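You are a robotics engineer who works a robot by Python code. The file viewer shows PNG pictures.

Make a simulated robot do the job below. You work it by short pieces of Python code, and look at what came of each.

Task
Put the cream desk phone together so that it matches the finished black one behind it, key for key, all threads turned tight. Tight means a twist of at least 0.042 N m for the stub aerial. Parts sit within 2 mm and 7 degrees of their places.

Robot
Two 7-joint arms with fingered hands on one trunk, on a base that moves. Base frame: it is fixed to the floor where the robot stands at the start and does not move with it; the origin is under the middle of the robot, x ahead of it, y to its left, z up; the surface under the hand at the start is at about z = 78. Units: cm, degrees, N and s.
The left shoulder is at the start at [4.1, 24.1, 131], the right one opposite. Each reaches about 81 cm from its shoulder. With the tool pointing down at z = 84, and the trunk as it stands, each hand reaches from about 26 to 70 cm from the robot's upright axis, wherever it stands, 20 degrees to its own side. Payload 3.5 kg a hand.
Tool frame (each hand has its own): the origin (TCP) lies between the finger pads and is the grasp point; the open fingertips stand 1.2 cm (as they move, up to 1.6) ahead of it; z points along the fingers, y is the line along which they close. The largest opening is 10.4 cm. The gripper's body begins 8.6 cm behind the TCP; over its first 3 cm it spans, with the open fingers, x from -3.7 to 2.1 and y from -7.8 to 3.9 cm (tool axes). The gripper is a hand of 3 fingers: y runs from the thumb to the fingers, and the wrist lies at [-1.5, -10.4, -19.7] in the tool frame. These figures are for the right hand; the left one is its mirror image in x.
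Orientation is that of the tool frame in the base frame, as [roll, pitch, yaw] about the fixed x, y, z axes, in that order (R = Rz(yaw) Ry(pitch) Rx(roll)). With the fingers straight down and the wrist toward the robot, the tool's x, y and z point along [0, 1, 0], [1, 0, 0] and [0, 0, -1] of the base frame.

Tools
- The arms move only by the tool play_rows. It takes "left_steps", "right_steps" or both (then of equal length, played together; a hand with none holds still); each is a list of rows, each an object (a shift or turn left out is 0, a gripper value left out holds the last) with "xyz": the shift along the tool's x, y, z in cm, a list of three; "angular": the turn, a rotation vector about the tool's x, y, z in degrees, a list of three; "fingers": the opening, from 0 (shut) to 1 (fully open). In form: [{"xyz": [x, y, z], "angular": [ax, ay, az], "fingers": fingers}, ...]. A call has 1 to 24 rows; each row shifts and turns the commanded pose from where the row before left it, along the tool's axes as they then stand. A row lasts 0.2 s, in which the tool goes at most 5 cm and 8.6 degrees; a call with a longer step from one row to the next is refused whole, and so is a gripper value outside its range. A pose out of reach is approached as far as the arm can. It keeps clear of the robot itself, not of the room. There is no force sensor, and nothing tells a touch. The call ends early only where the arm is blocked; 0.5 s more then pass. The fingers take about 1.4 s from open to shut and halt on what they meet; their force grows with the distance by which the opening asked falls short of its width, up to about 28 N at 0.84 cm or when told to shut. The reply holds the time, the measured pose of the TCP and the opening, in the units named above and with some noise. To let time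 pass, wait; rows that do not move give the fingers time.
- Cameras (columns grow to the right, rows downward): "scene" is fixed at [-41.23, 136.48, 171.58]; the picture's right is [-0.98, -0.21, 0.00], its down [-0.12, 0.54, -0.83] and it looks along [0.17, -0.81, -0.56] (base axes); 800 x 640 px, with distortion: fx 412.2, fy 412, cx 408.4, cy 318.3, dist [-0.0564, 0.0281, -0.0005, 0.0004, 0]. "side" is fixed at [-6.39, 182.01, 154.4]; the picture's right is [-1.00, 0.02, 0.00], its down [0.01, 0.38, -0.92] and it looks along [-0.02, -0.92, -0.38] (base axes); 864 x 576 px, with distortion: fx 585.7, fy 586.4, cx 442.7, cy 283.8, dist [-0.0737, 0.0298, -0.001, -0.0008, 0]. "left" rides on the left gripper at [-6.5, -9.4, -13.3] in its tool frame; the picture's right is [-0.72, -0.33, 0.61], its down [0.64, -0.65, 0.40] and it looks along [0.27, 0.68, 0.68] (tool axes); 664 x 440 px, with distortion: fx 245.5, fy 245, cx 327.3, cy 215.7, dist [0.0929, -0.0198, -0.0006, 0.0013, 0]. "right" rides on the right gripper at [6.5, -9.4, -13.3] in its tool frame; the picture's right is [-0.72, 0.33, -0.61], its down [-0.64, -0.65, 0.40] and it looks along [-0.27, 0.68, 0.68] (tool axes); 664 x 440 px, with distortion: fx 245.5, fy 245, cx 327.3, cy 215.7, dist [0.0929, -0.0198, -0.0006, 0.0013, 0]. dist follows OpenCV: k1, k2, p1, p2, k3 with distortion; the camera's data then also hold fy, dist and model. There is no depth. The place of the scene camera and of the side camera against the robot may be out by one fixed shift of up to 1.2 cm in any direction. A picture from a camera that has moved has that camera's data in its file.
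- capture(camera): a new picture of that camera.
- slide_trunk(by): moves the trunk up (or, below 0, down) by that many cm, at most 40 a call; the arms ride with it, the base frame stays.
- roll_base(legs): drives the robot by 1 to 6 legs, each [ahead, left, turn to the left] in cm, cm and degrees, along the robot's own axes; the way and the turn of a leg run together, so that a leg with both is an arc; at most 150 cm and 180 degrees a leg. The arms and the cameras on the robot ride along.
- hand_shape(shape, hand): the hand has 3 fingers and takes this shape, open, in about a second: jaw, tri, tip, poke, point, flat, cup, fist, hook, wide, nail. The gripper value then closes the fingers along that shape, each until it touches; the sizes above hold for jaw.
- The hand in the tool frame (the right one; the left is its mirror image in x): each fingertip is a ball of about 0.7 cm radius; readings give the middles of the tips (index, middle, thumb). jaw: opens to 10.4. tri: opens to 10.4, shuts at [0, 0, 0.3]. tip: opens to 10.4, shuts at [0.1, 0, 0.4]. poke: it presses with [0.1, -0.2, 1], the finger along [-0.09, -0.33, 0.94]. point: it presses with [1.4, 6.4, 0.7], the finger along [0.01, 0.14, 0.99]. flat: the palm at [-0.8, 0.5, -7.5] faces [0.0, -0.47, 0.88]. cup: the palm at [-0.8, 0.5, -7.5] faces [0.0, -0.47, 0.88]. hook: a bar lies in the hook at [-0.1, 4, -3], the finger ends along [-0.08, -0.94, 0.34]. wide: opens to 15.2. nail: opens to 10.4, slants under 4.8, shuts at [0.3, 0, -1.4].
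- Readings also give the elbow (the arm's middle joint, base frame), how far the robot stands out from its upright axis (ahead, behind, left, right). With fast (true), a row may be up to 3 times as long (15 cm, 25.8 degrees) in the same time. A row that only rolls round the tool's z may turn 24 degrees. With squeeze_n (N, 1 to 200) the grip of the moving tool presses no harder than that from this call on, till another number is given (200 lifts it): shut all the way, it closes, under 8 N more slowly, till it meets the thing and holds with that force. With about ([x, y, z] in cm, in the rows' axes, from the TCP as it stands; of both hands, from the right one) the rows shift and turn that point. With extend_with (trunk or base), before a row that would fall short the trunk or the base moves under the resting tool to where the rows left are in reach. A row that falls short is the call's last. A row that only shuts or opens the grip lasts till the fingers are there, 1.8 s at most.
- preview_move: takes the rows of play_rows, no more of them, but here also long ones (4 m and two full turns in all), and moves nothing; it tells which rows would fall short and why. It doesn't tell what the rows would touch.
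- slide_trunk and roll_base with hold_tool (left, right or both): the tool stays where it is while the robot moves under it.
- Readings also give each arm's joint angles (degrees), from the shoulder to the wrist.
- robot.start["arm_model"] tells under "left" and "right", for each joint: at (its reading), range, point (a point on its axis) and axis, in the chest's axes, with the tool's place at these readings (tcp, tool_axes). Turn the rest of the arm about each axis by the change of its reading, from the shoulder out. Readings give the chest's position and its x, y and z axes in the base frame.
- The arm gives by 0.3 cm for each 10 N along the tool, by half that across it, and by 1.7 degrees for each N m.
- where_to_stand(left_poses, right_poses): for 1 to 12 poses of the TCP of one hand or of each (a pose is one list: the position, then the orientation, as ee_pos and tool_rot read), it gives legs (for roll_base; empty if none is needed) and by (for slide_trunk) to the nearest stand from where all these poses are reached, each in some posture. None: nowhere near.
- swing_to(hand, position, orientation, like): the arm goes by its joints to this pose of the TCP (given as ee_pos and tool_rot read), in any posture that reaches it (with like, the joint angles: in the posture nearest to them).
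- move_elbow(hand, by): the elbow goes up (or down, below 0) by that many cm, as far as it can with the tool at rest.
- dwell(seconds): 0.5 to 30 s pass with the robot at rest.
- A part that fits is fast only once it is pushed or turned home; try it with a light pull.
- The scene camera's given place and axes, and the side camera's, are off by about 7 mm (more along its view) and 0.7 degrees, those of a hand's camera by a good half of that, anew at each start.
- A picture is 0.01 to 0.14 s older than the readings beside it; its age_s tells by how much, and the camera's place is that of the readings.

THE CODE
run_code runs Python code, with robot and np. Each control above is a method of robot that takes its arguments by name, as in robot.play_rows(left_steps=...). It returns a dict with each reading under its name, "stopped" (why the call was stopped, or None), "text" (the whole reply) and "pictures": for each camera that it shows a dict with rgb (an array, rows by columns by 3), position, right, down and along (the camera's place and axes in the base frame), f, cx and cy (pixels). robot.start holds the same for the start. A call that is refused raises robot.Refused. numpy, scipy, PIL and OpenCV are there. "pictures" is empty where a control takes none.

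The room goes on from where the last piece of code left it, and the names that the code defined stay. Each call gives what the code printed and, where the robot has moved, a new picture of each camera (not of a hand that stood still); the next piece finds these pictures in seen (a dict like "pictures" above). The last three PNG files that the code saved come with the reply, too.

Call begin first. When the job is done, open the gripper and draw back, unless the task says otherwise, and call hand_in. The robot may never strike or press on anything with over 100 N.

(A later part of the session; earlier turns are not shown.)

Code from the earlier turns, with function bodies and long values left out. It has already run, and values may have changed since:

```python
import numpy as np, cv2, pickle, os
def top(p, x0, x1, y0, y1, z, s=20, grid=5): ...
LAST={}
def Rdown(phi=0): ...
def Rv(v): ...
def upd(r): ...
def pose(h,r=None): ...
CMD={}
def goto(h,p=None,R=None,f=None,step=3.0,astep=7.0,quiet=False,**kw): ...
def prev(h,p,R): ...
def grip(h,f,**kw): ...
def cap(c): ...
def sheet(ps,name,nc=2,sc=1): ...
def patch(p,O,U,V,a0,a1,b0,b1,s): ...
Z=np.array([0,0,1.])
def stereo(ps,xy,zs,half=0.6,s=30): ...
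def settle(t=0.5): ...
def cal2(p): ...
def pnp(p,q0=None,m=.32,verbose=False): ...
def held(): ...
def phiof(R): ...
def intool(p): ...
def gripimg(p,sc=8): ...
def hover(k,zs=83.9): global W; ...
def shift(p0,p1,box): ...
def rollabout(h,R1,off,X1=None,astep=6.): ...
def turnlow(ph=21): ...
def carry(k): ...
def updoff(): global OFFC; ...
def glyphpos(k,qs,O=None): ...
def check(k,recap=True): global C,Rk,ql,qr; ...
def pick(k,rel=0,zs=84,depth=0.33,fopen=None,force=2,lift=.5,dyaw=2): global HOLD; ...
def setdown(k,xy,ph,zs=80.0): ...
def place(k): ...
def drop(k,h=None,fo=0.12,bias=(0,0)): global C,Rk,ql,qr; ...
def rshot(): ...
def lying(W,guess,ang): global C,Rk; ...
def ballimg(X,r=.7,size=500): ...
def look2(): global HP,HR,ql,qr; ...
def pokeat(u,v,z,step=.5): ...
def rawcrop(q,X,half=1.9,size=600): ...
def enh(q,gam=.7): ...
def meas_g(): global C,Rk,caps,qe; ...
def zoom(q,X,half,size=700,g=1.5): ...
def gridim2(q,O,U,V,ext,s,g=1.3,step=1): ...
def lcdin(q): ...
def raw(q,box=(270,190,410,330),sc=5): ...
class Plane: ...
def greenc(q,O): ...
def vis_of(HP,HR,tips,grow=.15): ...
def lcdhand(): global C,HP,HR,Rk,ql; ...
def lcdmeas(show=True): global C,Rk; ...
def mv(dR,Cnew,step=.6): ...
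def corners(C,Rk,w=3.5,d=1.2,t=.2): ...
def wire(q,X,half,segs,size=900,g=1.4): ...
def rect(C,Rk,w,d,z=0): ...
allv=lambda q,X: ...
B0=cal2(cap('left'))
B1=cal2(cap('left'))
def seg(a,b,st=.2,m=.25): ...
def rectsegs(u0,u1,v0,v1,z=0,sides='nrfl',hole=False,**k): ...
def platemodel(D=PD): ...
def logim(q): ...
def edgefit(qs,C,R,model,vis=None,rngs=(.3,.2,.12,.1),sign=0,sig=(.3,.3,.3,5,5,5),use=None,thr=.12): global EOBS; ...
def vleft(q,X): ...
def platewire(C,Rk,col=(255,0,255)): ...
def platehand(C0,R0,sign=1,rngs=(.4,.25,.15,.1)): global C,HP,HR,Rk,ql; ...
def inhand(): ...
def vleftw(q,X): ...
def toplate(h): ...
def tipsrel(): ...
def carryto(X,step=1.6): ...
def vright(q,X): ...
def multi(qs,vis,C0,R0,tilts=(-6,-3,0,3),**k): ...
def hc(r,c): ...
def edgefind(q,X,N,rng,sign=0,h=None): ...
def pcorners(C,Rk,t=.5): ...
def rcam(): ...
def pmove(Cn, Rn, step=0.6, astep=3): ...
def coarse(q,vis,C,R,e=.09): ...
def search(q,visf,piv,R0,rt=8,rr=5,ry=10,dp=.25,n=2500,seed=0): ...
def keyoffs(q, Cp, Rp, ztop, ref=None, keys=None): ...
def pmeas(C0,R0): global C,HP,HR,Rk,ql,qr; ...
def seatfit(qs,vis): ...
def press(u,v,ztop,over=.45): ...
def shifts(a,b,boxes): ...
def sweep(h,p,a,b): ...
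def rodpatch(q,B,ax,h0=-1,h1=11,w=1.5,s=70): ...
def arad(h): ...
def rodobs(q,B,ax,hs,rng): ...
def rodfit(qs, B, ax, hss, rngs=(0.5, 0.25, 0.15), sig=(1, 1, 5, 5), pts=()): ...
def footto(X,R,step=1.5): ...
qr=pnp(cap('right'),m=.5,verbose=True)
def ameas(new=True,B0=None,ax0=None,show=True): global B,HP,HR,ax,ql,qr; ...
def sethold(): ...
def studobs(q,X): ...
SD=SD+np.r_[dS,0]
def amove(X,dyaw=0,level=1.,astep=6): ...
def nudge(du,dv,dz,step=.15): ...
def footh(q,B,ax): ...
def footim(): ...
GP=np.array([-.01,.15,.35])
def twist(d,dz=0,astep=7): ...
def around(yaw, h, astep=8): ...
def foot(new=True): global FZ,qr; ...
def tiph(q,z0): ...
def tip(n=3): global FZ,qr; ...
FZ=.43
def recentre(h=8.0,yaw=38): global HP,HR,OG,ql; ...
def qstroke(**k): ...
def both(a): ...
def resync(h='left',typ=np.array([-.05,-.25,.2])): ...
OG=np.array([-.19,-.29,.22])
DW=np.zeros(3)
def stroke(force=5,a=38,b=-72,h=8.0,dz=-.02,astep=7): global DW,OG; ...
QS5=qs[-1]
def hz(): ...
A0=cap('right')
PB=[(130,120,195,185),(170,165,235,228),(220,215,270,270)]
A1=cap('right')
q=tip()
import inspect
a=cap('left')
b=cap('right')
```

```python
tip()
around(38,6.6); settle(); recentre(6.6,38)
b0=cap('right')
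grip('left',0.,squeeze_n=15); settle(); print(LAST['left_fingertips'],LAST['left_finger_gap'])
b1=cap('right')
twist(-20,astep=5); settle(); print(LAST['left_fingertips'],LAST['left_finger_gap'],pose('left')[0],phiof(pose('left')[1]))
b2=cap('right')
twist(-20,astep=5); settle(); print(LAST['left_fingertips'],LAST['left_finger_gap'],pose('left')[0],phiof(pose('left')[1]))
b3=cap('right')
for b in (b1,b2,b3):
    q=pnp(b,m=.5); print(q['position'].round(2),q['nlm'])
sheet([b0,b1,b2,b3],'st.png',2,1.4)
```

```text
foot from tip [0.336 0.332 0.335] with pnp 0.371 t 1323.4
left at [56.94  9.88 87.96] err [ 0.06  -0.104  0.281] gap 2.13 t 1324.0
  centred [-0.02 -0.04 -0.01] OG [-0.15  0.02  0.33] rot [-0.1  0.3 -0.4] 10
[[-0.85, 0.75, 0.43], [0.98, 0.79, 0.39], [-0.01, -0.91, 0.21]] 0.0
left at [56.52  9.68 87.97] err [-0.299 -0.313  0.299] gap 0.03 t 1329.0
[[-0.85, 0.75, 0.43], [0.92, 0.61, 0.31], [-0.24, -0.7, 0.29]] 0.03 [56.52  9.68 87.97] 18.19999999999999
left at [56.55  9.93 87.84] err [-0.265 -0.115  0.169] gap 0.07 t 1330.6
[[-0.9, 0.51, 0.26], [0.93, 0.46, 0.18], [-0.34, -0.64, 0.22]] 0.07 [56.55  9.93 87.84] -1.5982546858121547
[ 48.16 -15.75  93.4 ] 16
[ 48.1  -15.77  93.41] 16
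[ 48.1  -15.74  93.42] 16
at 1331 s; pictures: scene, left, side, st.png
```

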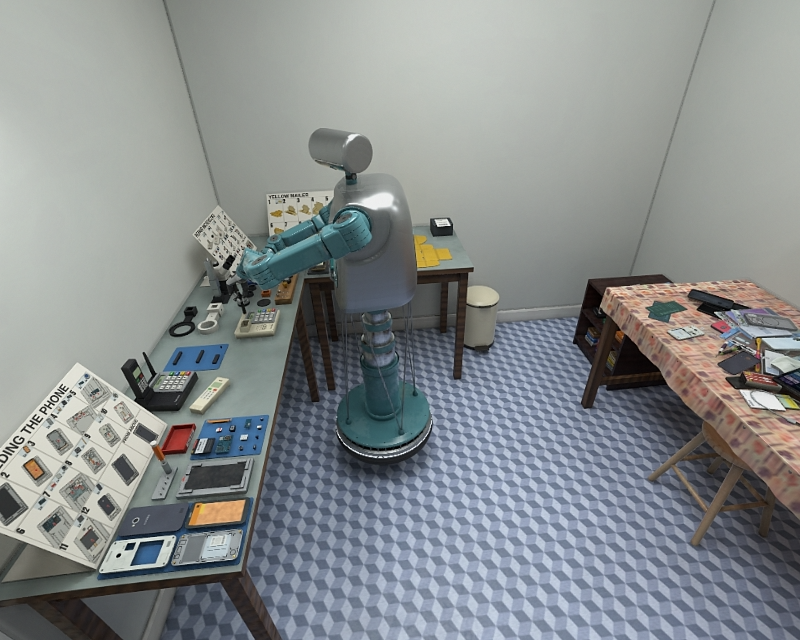

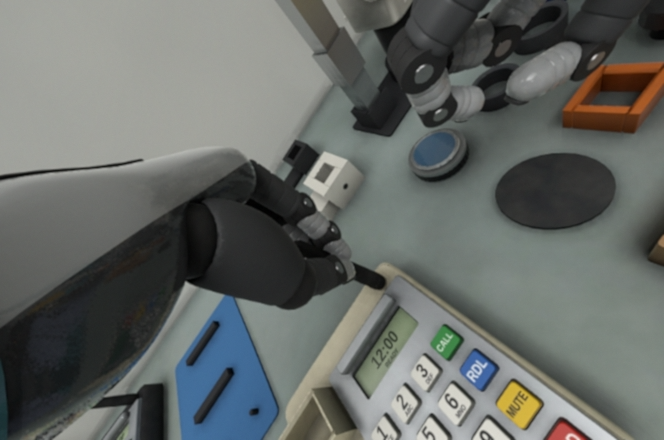

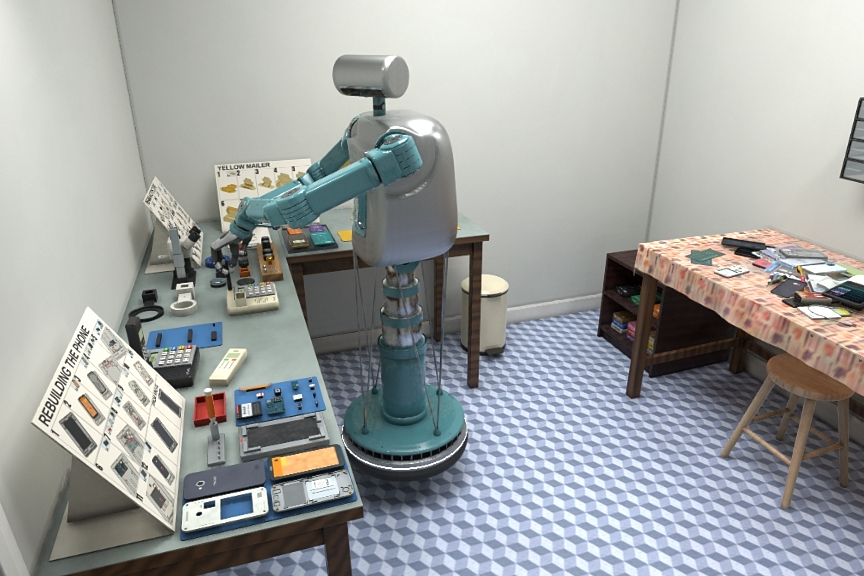

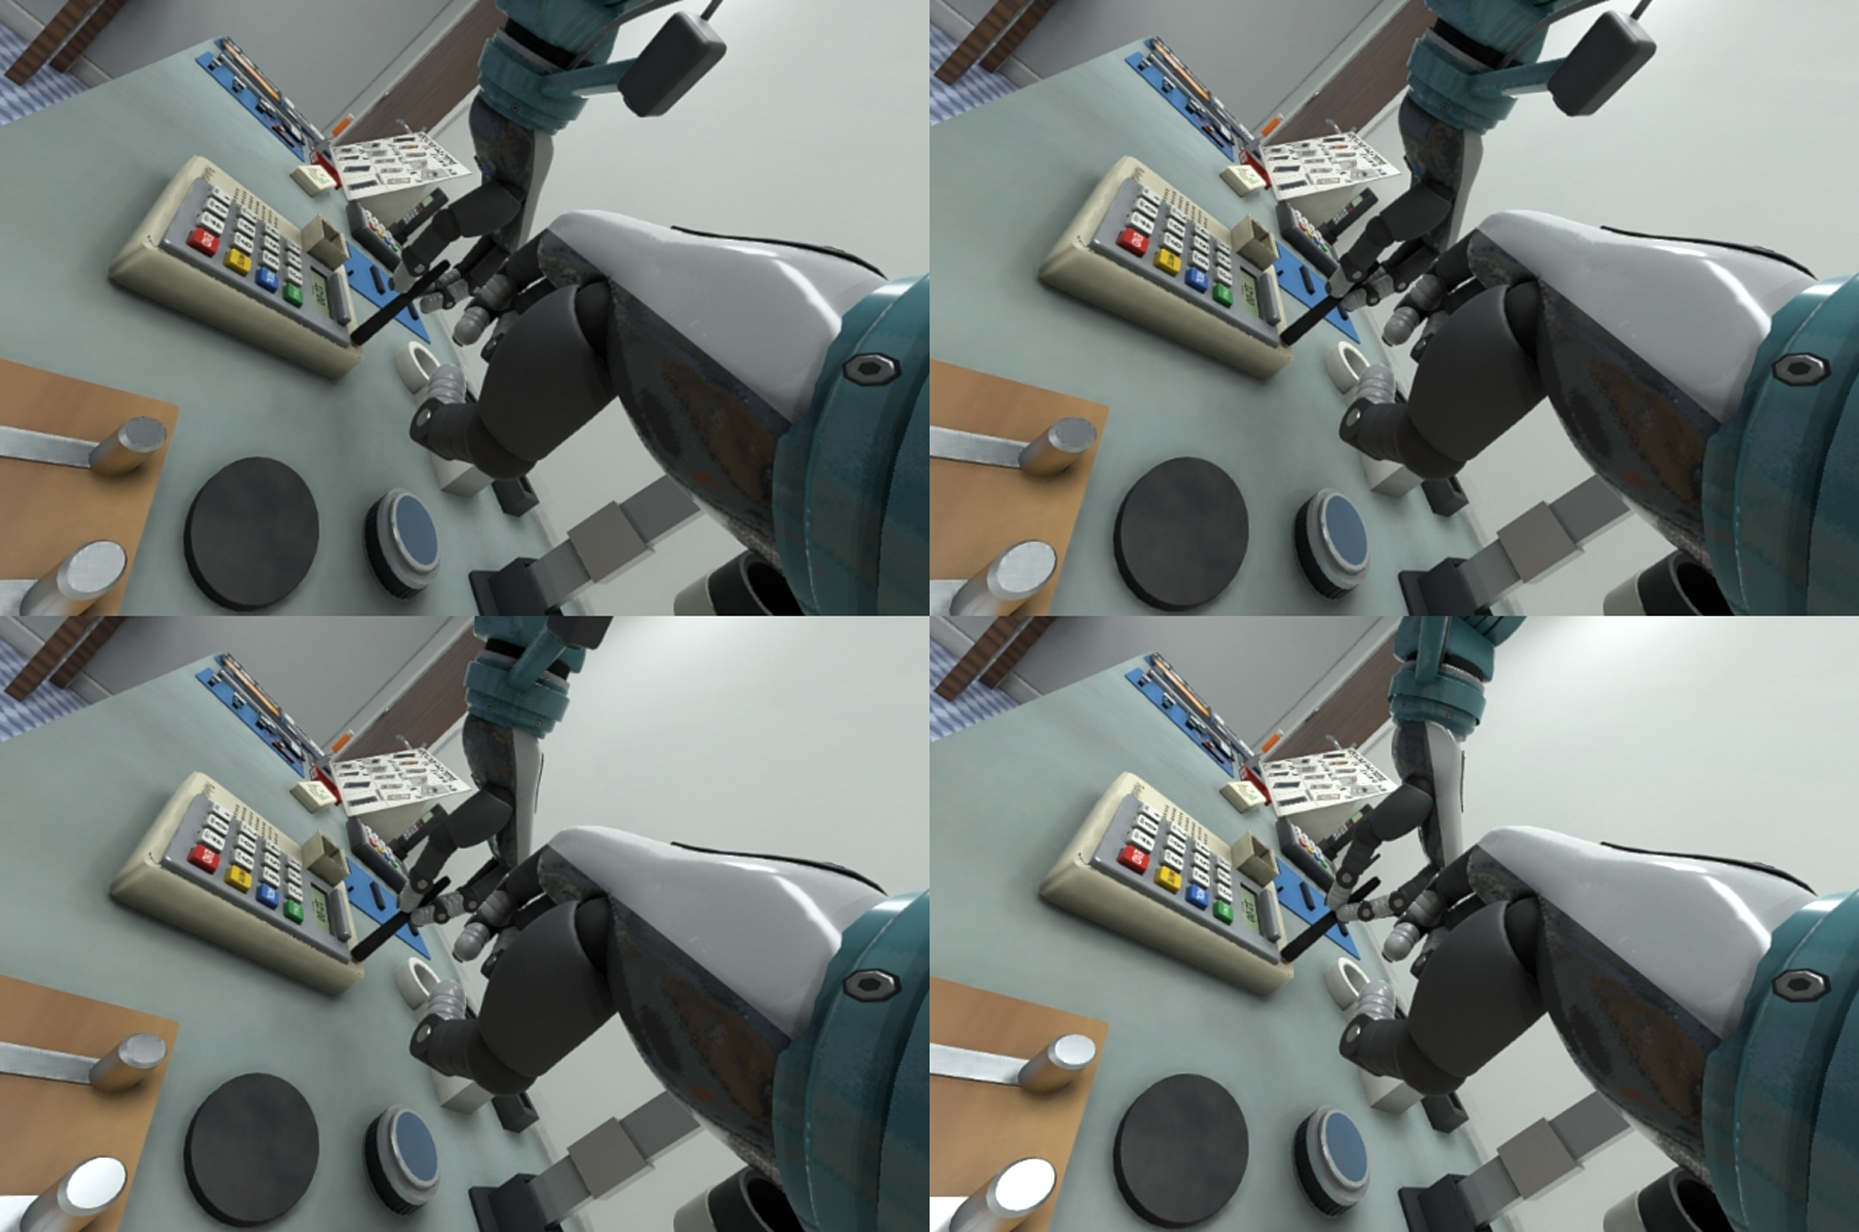

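```python
grip('left',.19); settle(); print(LAST['left_fingertips'],LAST['left_finger_gap'])
around(38,8.0); settle()
q=tip()
a=cap('left')
sheet([a,q],'now.png',2,1.4)
```

```text
[[-0.8, 1.7, 0.41], [0.91, 1.67, 0.43], [-0.06, -1.84, 0.32]] 1.95
left at [56.75  9.69 89.24] err [-0.091 -0.256  0.169] gap 1.95 t 1334.4
foot from tip [0.297 0.297 0.299] with pnp 0.375 t 1334.9
at 1335 s; pictures: scene, left, side, now.png
```

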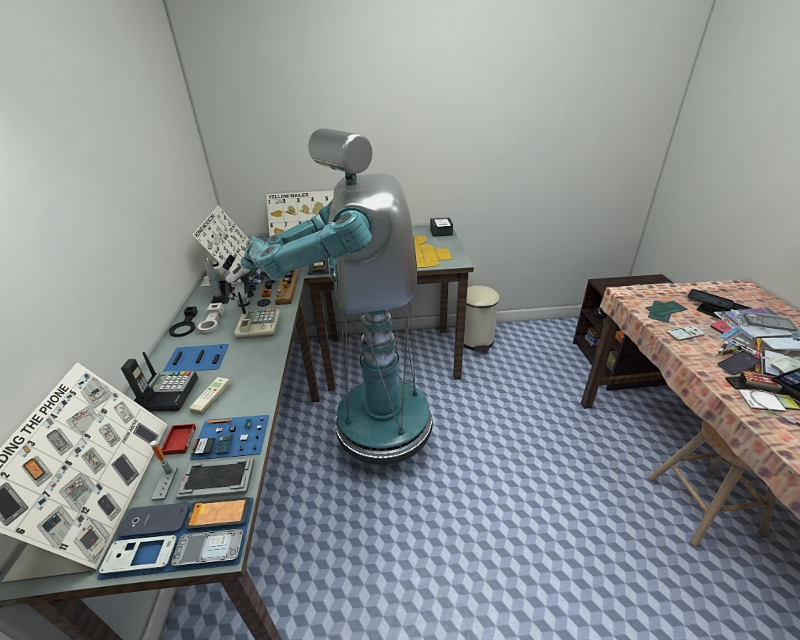

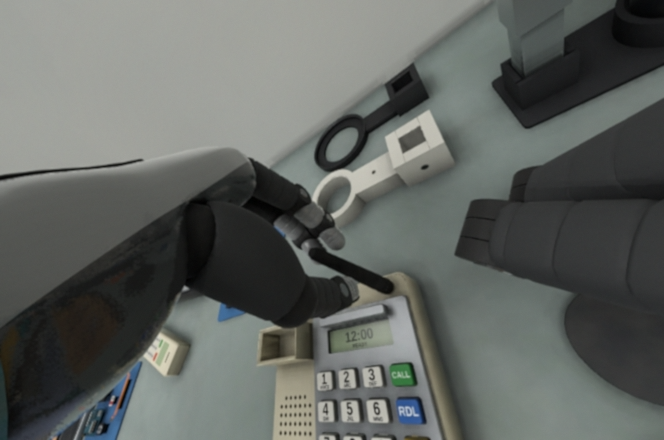

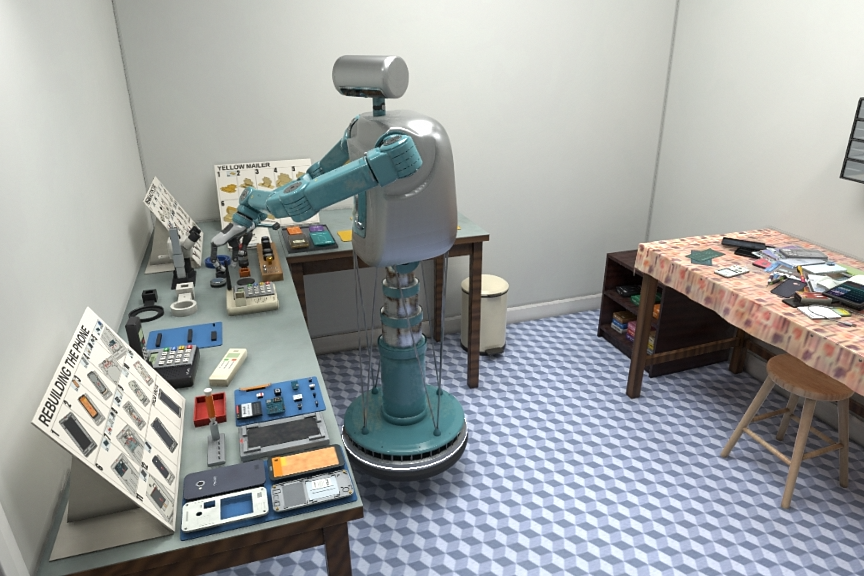

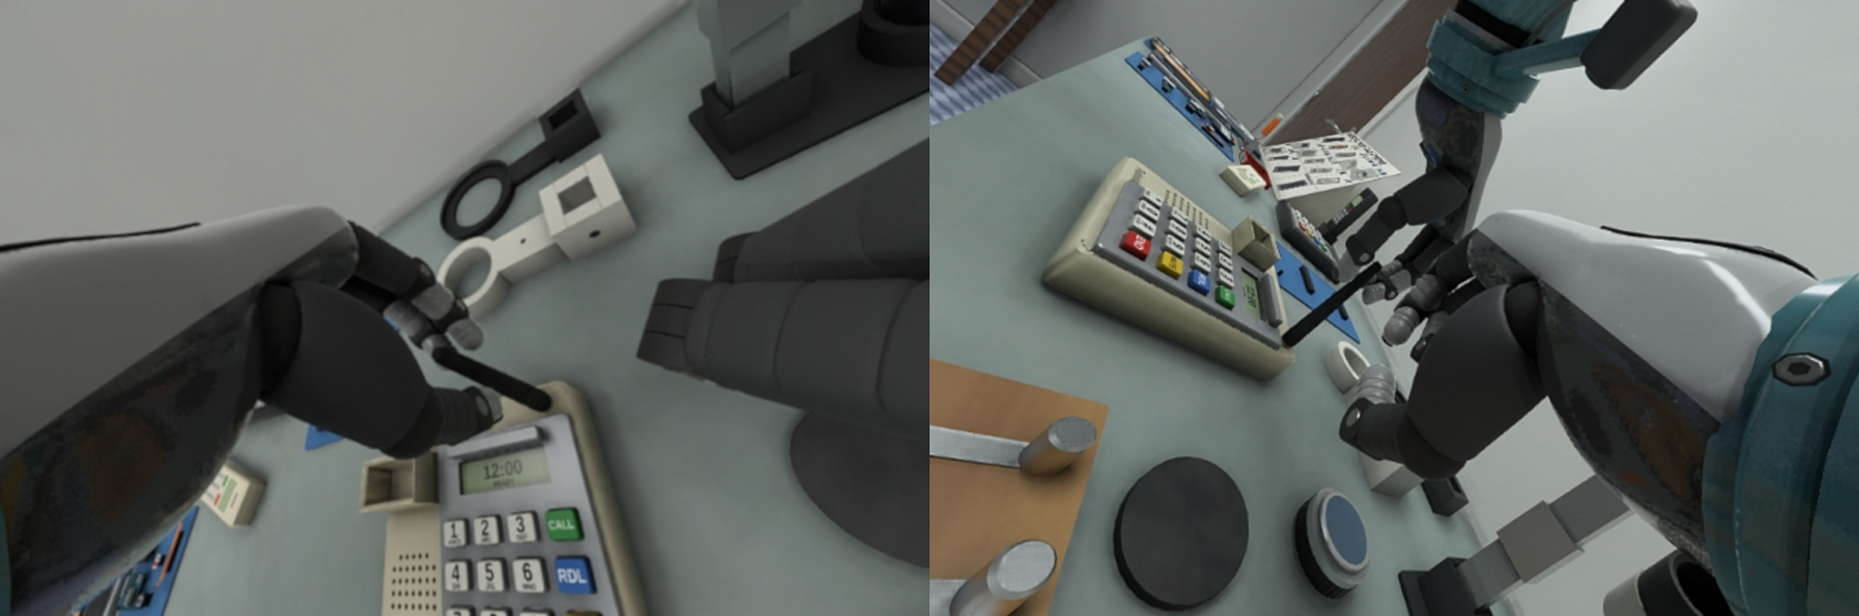

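```python
goto('left',CMD['left'][0]+[0,0,8],step=2)
settle()
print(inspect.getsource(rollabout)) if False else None
ql=pnp(cap('left'),m=.6); print(ql['position'],ql['nlm'])
q2=cal2(cap('left')); print(q2['position'])
print(qr['position'],cal2(cap('right'))['position'])
for k in ['B0','B1']:
    q=globals()[k]; print(k,q['position'],q['along'])
sheet([B0,B1],'bb.png',2,1.4)
```

```text
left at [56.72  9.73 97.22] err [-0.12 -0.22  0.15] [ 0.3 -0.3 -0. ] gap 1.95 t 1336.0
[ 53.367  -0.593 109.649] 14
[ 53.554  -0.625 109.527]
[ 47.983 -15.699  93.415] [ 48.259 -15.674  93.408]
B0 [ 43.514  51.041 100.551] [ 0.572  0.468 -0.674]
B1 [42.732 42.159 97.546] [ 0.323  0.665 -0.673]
at 1337 s; pictures: scene, left, side, bb.png
```

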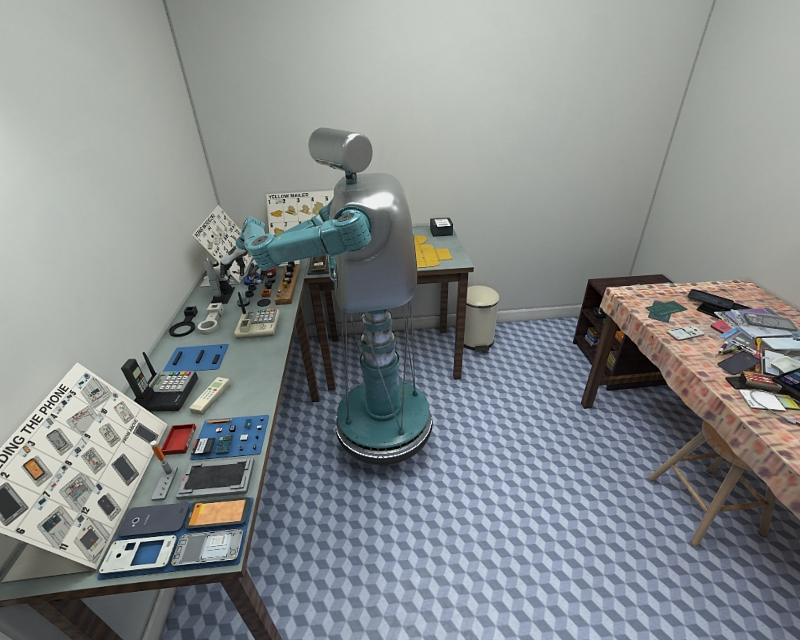

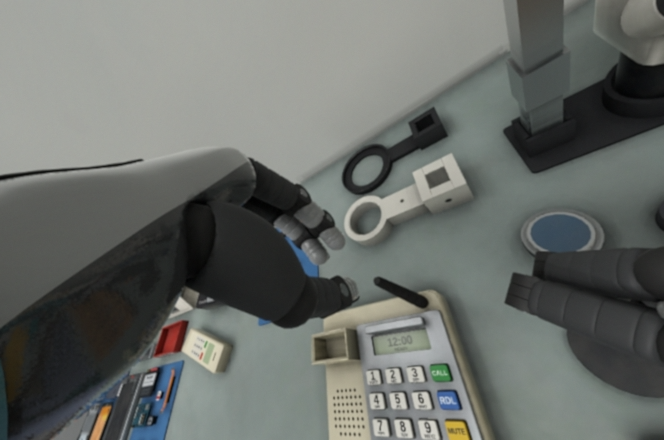

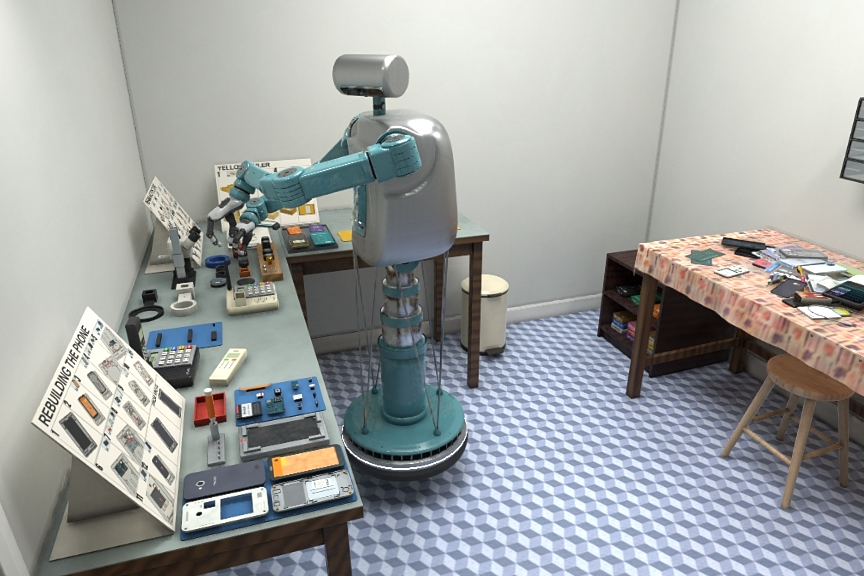

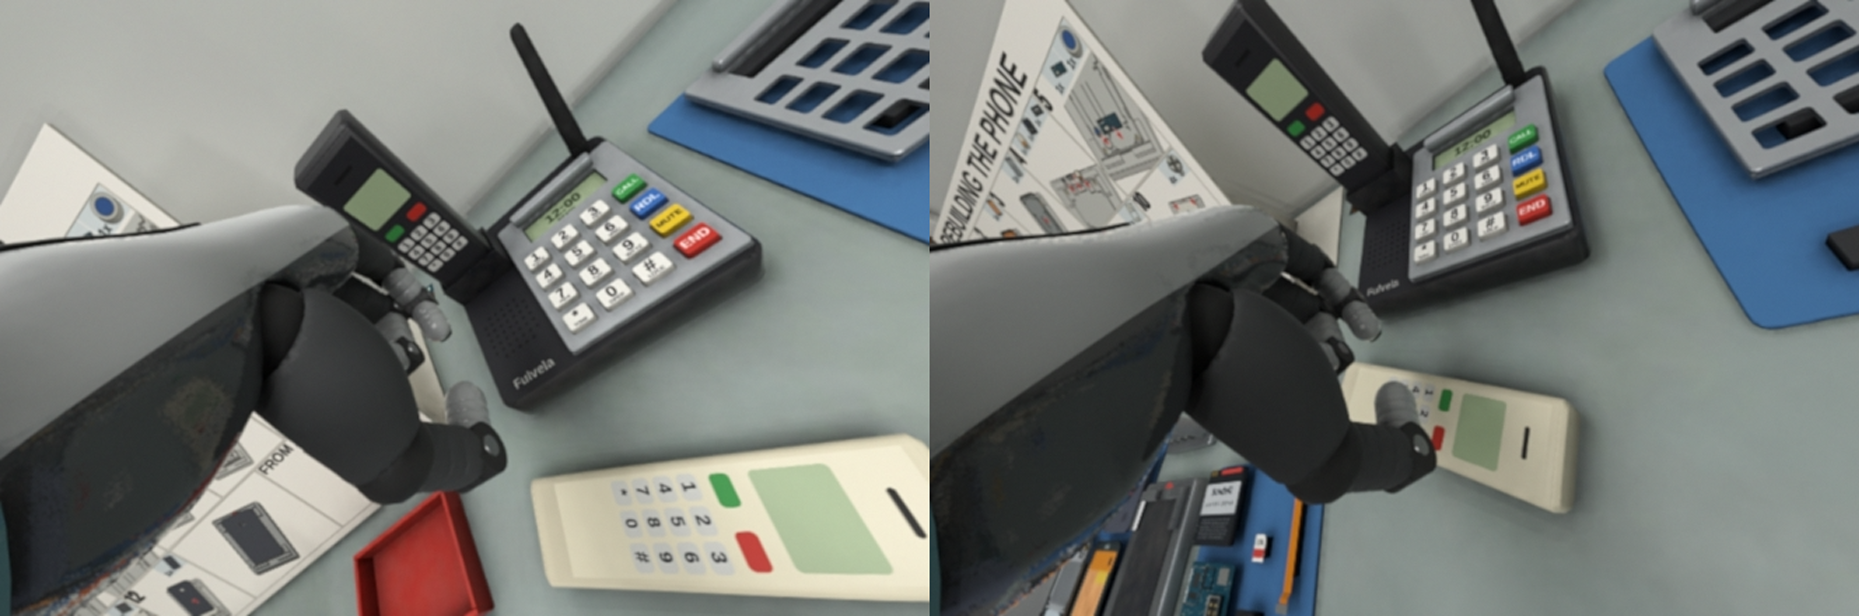

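```python
r=robot.hand_shape(shape='jaw',hand='left'); upd(r); settle()
print(prev('left',[44,60,97],Rdown(0))[:300])
goto('left',[46,25,99],Rdown(20),f=.6); goto('left',[43,58,96],Rdown(0)); settle()
HV=[cal2(cap('left'))]
goto('left',[42,60,88],Rdown(0)); settle(); HV.append(cal2(cap('left')))
print(LAST['left_joint angles'])
sheet(HV,'hv.png',2,1.4)
```

```text
every row is in reach
left fingertips at the last pose, as now bent (base frame): [[49.6, 59.1, 97.1], [49.6, 60.8, 97.1], [37.8, 59.7, 97.4]]
left at [45.74 24.7  99.2 ] err [-0.26 -0.3   0.2 ] [ 0.3 -0.2  0.3] gap 6.23 t 1339.9
left at [42.7  57.76 96.62] err [-0.3  -0.24  0.62] [0.3 0.  0.2] gap 6.23 t 1342.9
left at [41.78 59.69 88.38] err [-0.22 -0.31  0.38] [0.3 0.  0.2] gap 6.23 t 1344.5
[67.3, 64.4, -83.8, 71.1, 95.2, -32.1, -17.1]
at 1345 s; pictures: scene, left, side, hv.png
```

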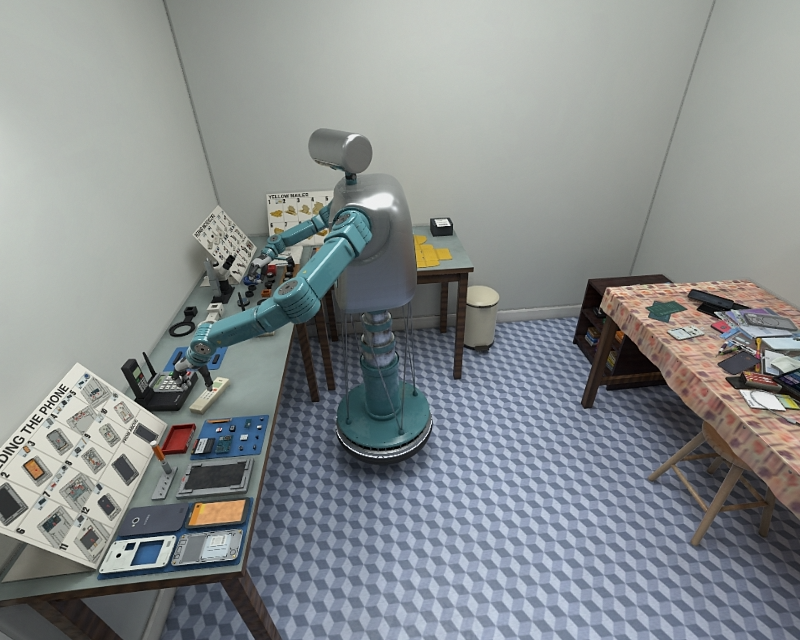

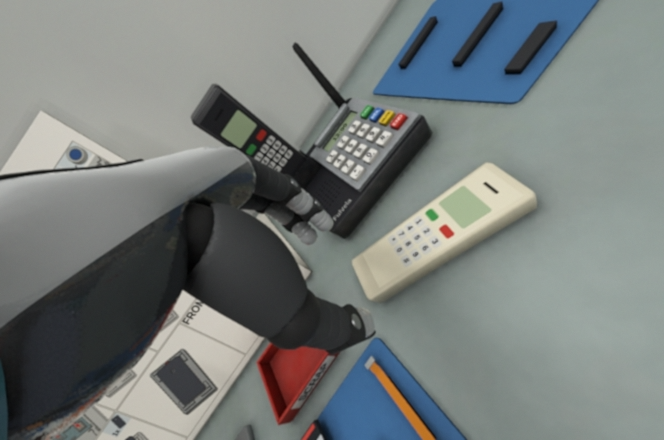

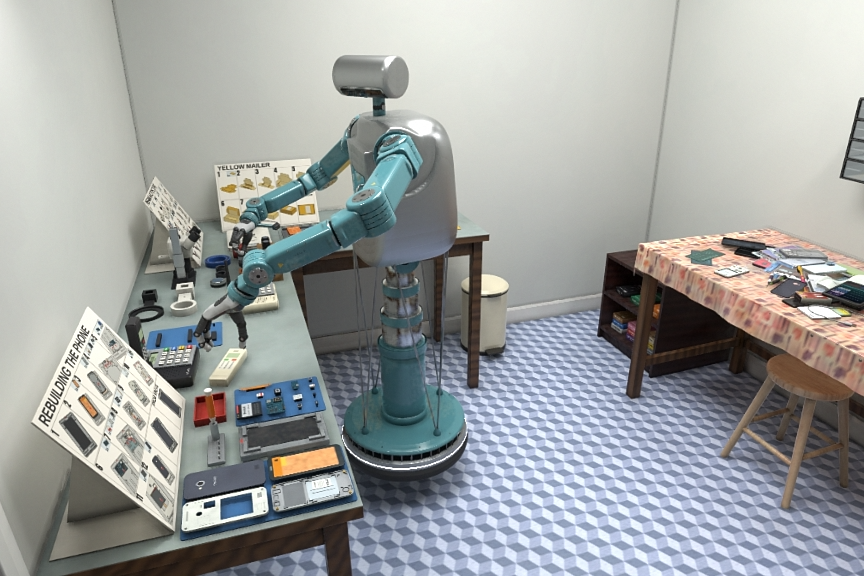

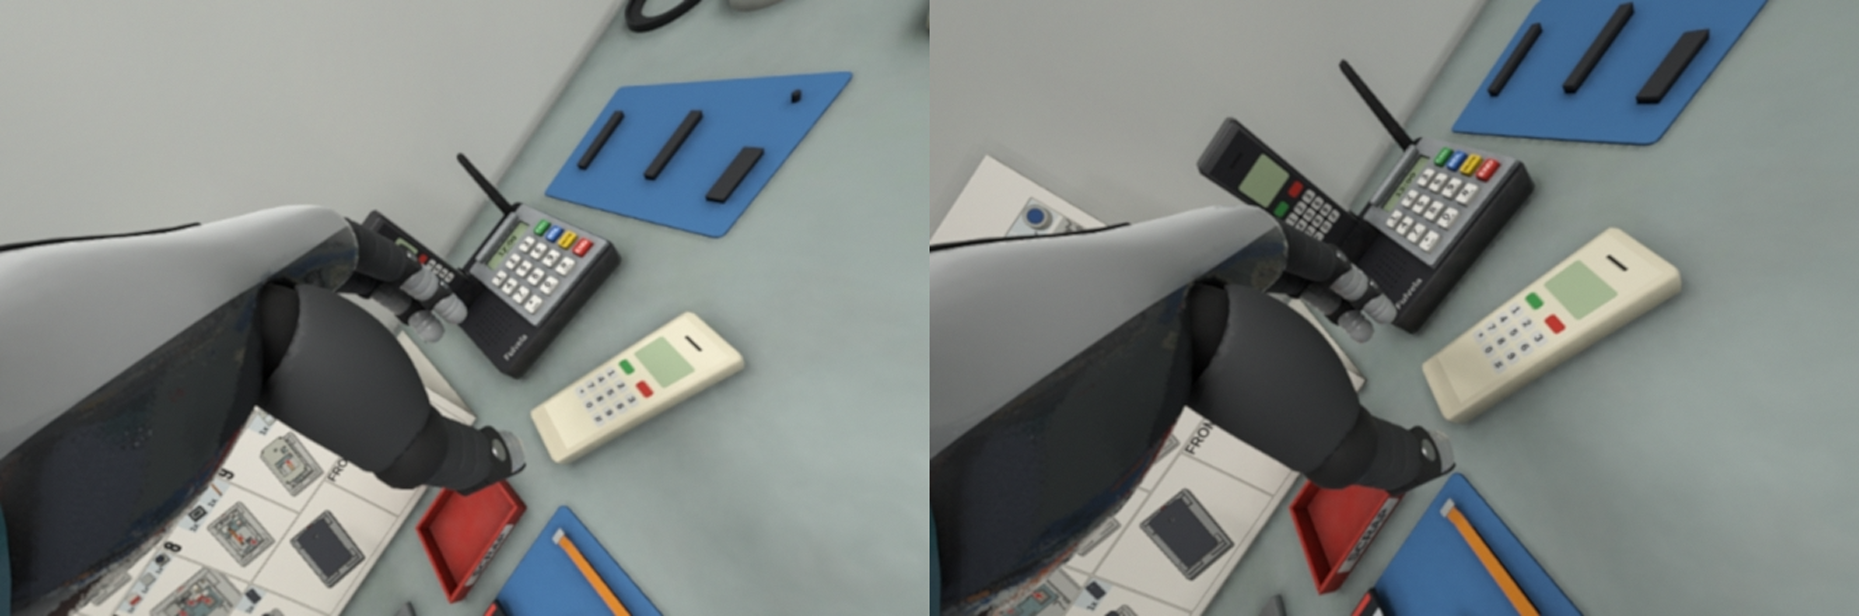

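```python
goto('left',[46,53,86],Rdown(35)); settle(); HV.append(cal2(cap('left')))
goto('left',[50,58,88],Rdown(10)); settle(); HV.append(cal2(cap('left')))
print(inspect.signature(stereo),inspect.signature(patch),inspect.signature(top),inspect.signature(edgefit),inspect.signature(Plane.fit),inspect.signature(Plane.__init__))
for q in HV: print(q['position'].round(1))
for xy in [(44.2,51),(44,53.2),(44,56),(44,48.2)]:
    print(xy,stereo(HV+[B0],xy,np.arange(79,81.5,.05),1.6))
ims=[gridim2(q,np.array([44,54,80.2]),np.array([1.,0,0]),np.array([0,1.,0]),(-5,5,-9.5,9.5),45,g=.8) for q in HV]
sheet(ims,'hr.png',4)
```

```text
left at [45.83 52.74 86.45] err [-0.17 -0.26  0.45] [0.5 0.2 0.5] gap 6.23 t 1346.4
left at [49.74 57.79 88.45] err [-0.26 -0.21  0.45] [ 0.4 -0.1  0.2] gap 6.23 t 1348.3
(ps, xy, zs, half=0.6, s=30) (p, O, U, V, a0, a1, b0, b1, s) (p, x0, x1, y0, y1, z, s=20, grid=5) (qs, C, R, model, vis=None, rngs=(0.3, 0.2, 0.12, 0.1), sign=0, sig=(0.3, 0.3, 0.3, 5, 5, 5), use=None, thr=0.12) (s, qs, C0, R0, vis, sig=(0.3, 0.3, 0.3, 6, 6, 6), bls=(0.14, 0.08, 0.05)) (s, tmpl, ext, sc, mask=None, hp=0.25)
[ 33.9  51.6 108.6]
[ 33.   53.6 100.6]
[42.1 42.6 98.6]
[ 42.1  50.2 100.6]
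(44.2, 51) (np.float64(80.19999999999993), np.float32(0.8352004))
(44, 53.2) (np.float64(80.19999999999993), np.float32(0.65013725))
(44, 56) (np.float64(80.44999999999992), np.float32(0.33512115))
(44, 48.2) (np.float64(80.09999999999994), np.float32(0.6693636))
at 1349 s; pictures: scene, left, side, hr.png
```

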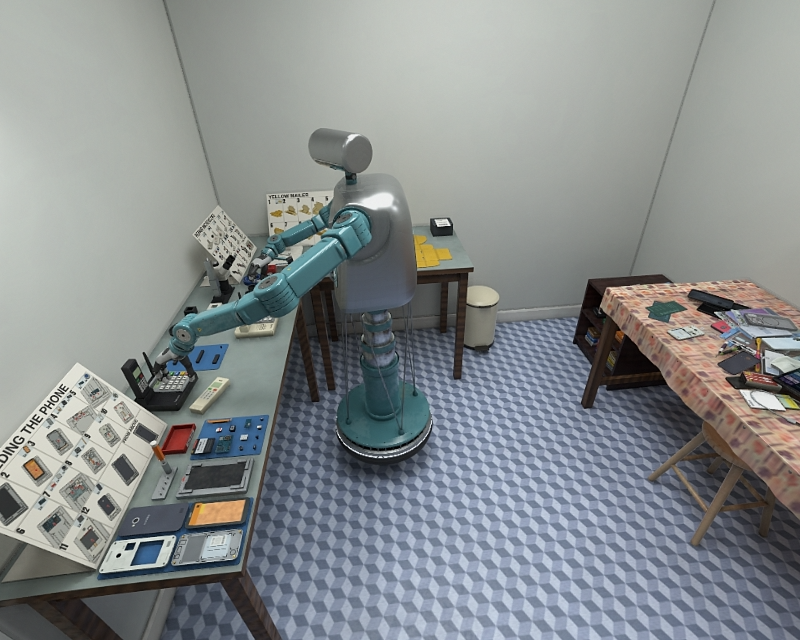

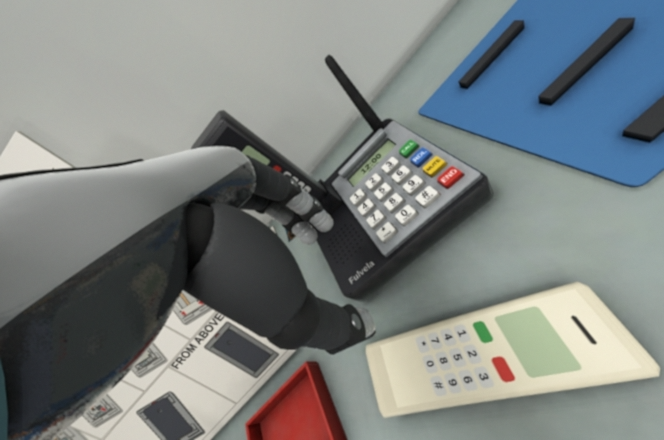

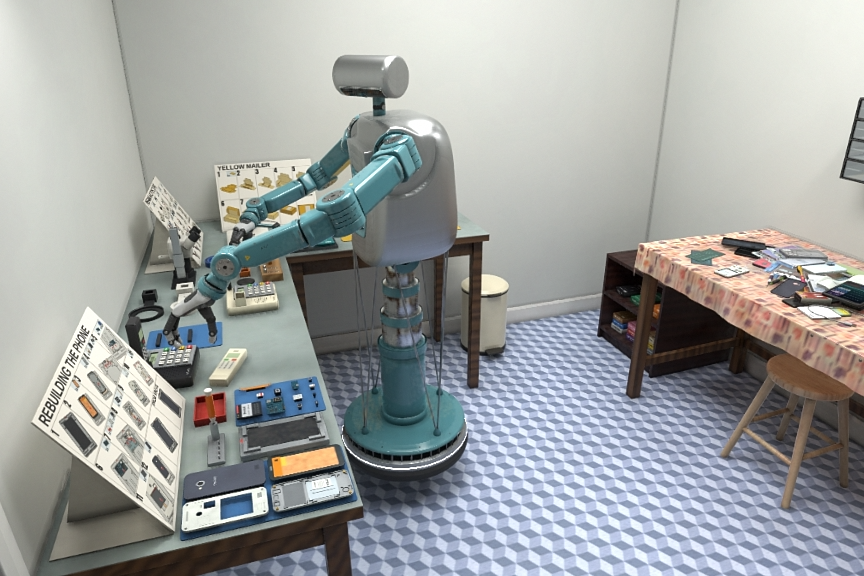

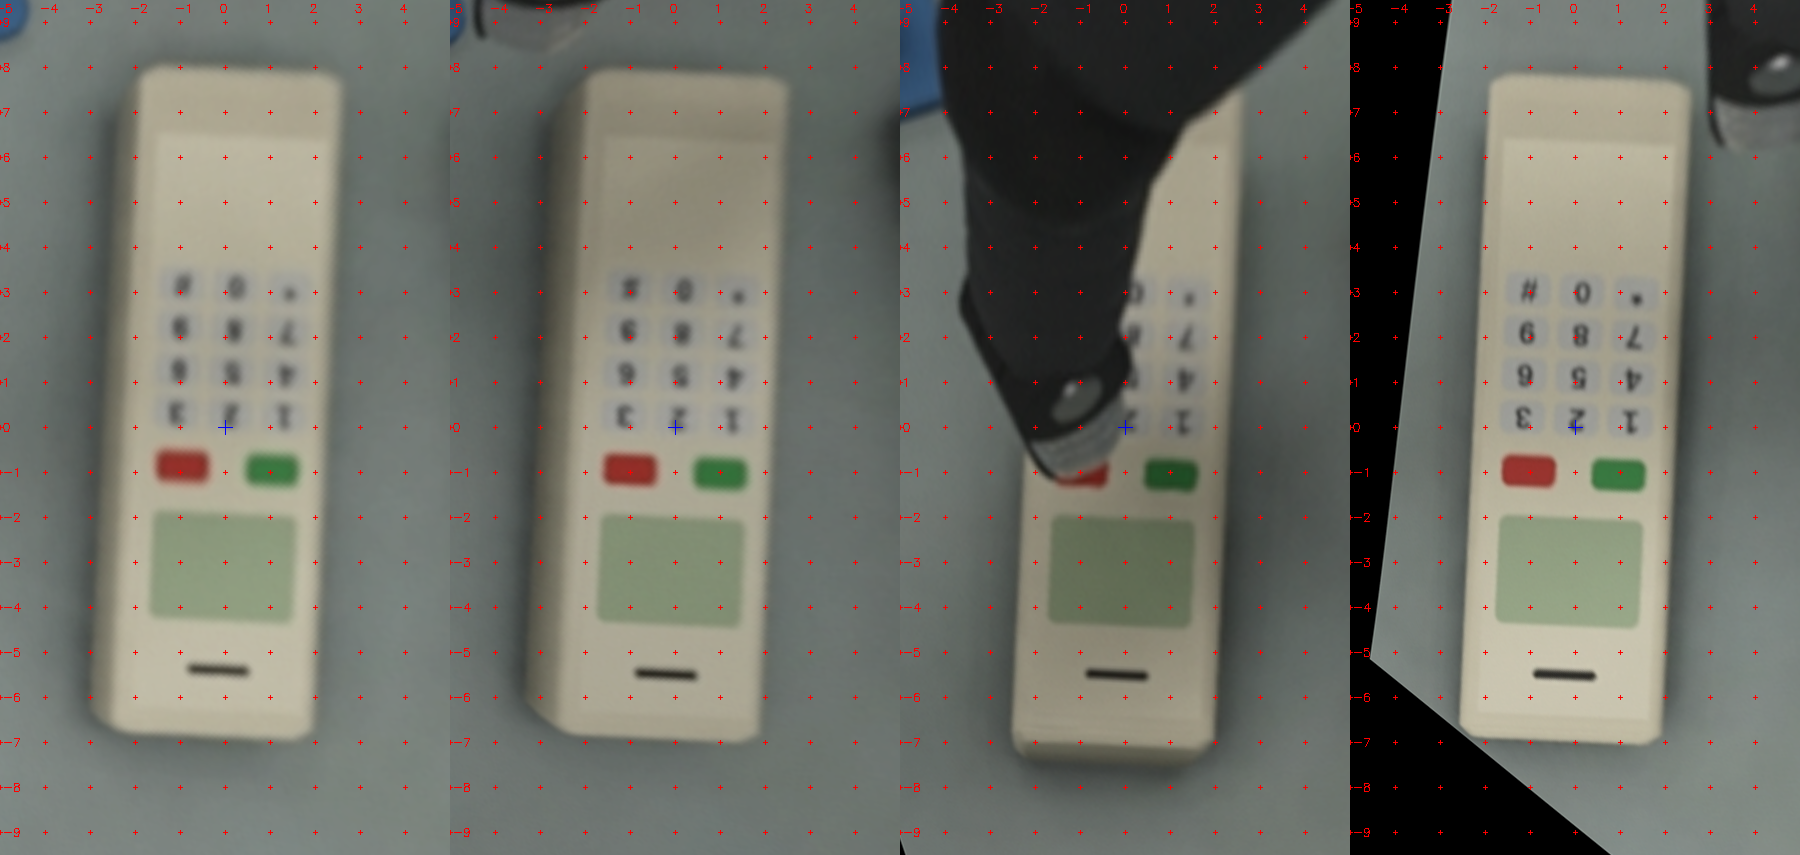

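```python
goto('left',[44,52,94],Rdown(5)); settle()
AM=robot.start['arm_model']
import json
print(json.dumps(AM,default=lambda x:np.array(x).tolist())[:3500])
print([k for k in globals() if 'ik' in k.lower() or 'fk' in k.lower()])
print(LAST.keys())
```

```text
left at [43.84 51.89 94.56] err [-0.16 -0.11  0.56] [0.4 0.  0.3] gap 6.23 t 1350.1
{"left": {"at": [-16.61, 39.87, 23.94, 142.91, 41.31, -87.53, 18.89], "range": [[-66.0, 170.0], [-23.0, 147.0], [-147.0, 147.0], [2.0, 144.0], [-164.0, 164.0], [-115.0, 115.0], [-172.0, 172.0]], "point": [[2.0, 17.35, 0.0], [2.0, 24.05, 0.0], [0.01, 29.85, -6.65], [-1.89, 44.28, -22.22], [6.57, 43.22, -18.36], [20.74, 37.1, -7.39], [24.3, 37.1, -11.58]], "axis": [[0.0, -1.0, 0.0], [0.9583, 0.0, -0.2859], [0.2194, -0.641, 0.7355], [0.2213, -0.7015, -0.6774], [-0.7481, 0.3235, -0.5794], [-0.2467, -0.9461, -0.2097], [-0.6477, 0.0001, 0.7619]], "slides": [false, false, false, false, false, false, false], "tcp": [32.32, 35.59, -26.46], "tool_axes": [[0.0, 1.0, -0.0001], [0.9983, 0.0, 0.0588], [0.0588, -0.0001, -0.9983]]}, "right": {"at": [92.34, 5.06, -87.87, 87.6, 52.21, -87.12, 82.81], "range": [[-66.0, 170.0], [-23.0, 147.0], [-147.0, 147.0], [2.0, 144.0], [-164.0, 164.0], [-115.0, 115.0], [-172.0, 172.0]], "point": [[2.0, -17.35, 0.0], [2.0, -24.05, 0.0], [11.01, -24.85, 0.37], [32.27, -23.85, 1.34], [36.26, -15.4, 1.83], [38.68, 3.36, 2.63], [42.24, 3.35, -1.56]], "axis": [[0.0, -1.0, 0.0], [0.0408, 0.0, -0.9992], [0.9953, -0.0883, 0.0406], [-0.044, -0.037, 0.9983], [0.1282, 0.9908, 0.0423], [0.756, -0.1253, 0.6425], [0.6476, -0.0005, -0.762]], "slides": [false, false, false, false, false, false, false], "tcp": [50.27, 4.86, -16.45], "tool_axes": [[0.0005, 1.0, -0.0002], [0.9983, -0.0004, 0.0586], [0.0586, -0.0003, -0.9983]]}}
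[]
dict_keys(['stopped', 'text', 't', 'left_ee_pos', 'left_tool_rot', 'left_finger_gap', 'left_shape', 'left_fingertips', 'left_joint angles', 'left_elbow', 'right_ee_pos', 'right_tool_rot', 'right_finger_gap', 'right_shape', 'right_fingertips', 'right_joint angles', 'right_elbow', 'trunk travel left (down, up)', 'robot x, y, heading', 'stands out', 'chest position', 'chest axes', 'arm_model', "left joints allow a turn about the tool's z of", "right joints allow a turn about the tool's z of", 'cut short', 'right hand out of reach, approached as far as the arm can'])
at 1351 s; pictures: scene, left, side
```

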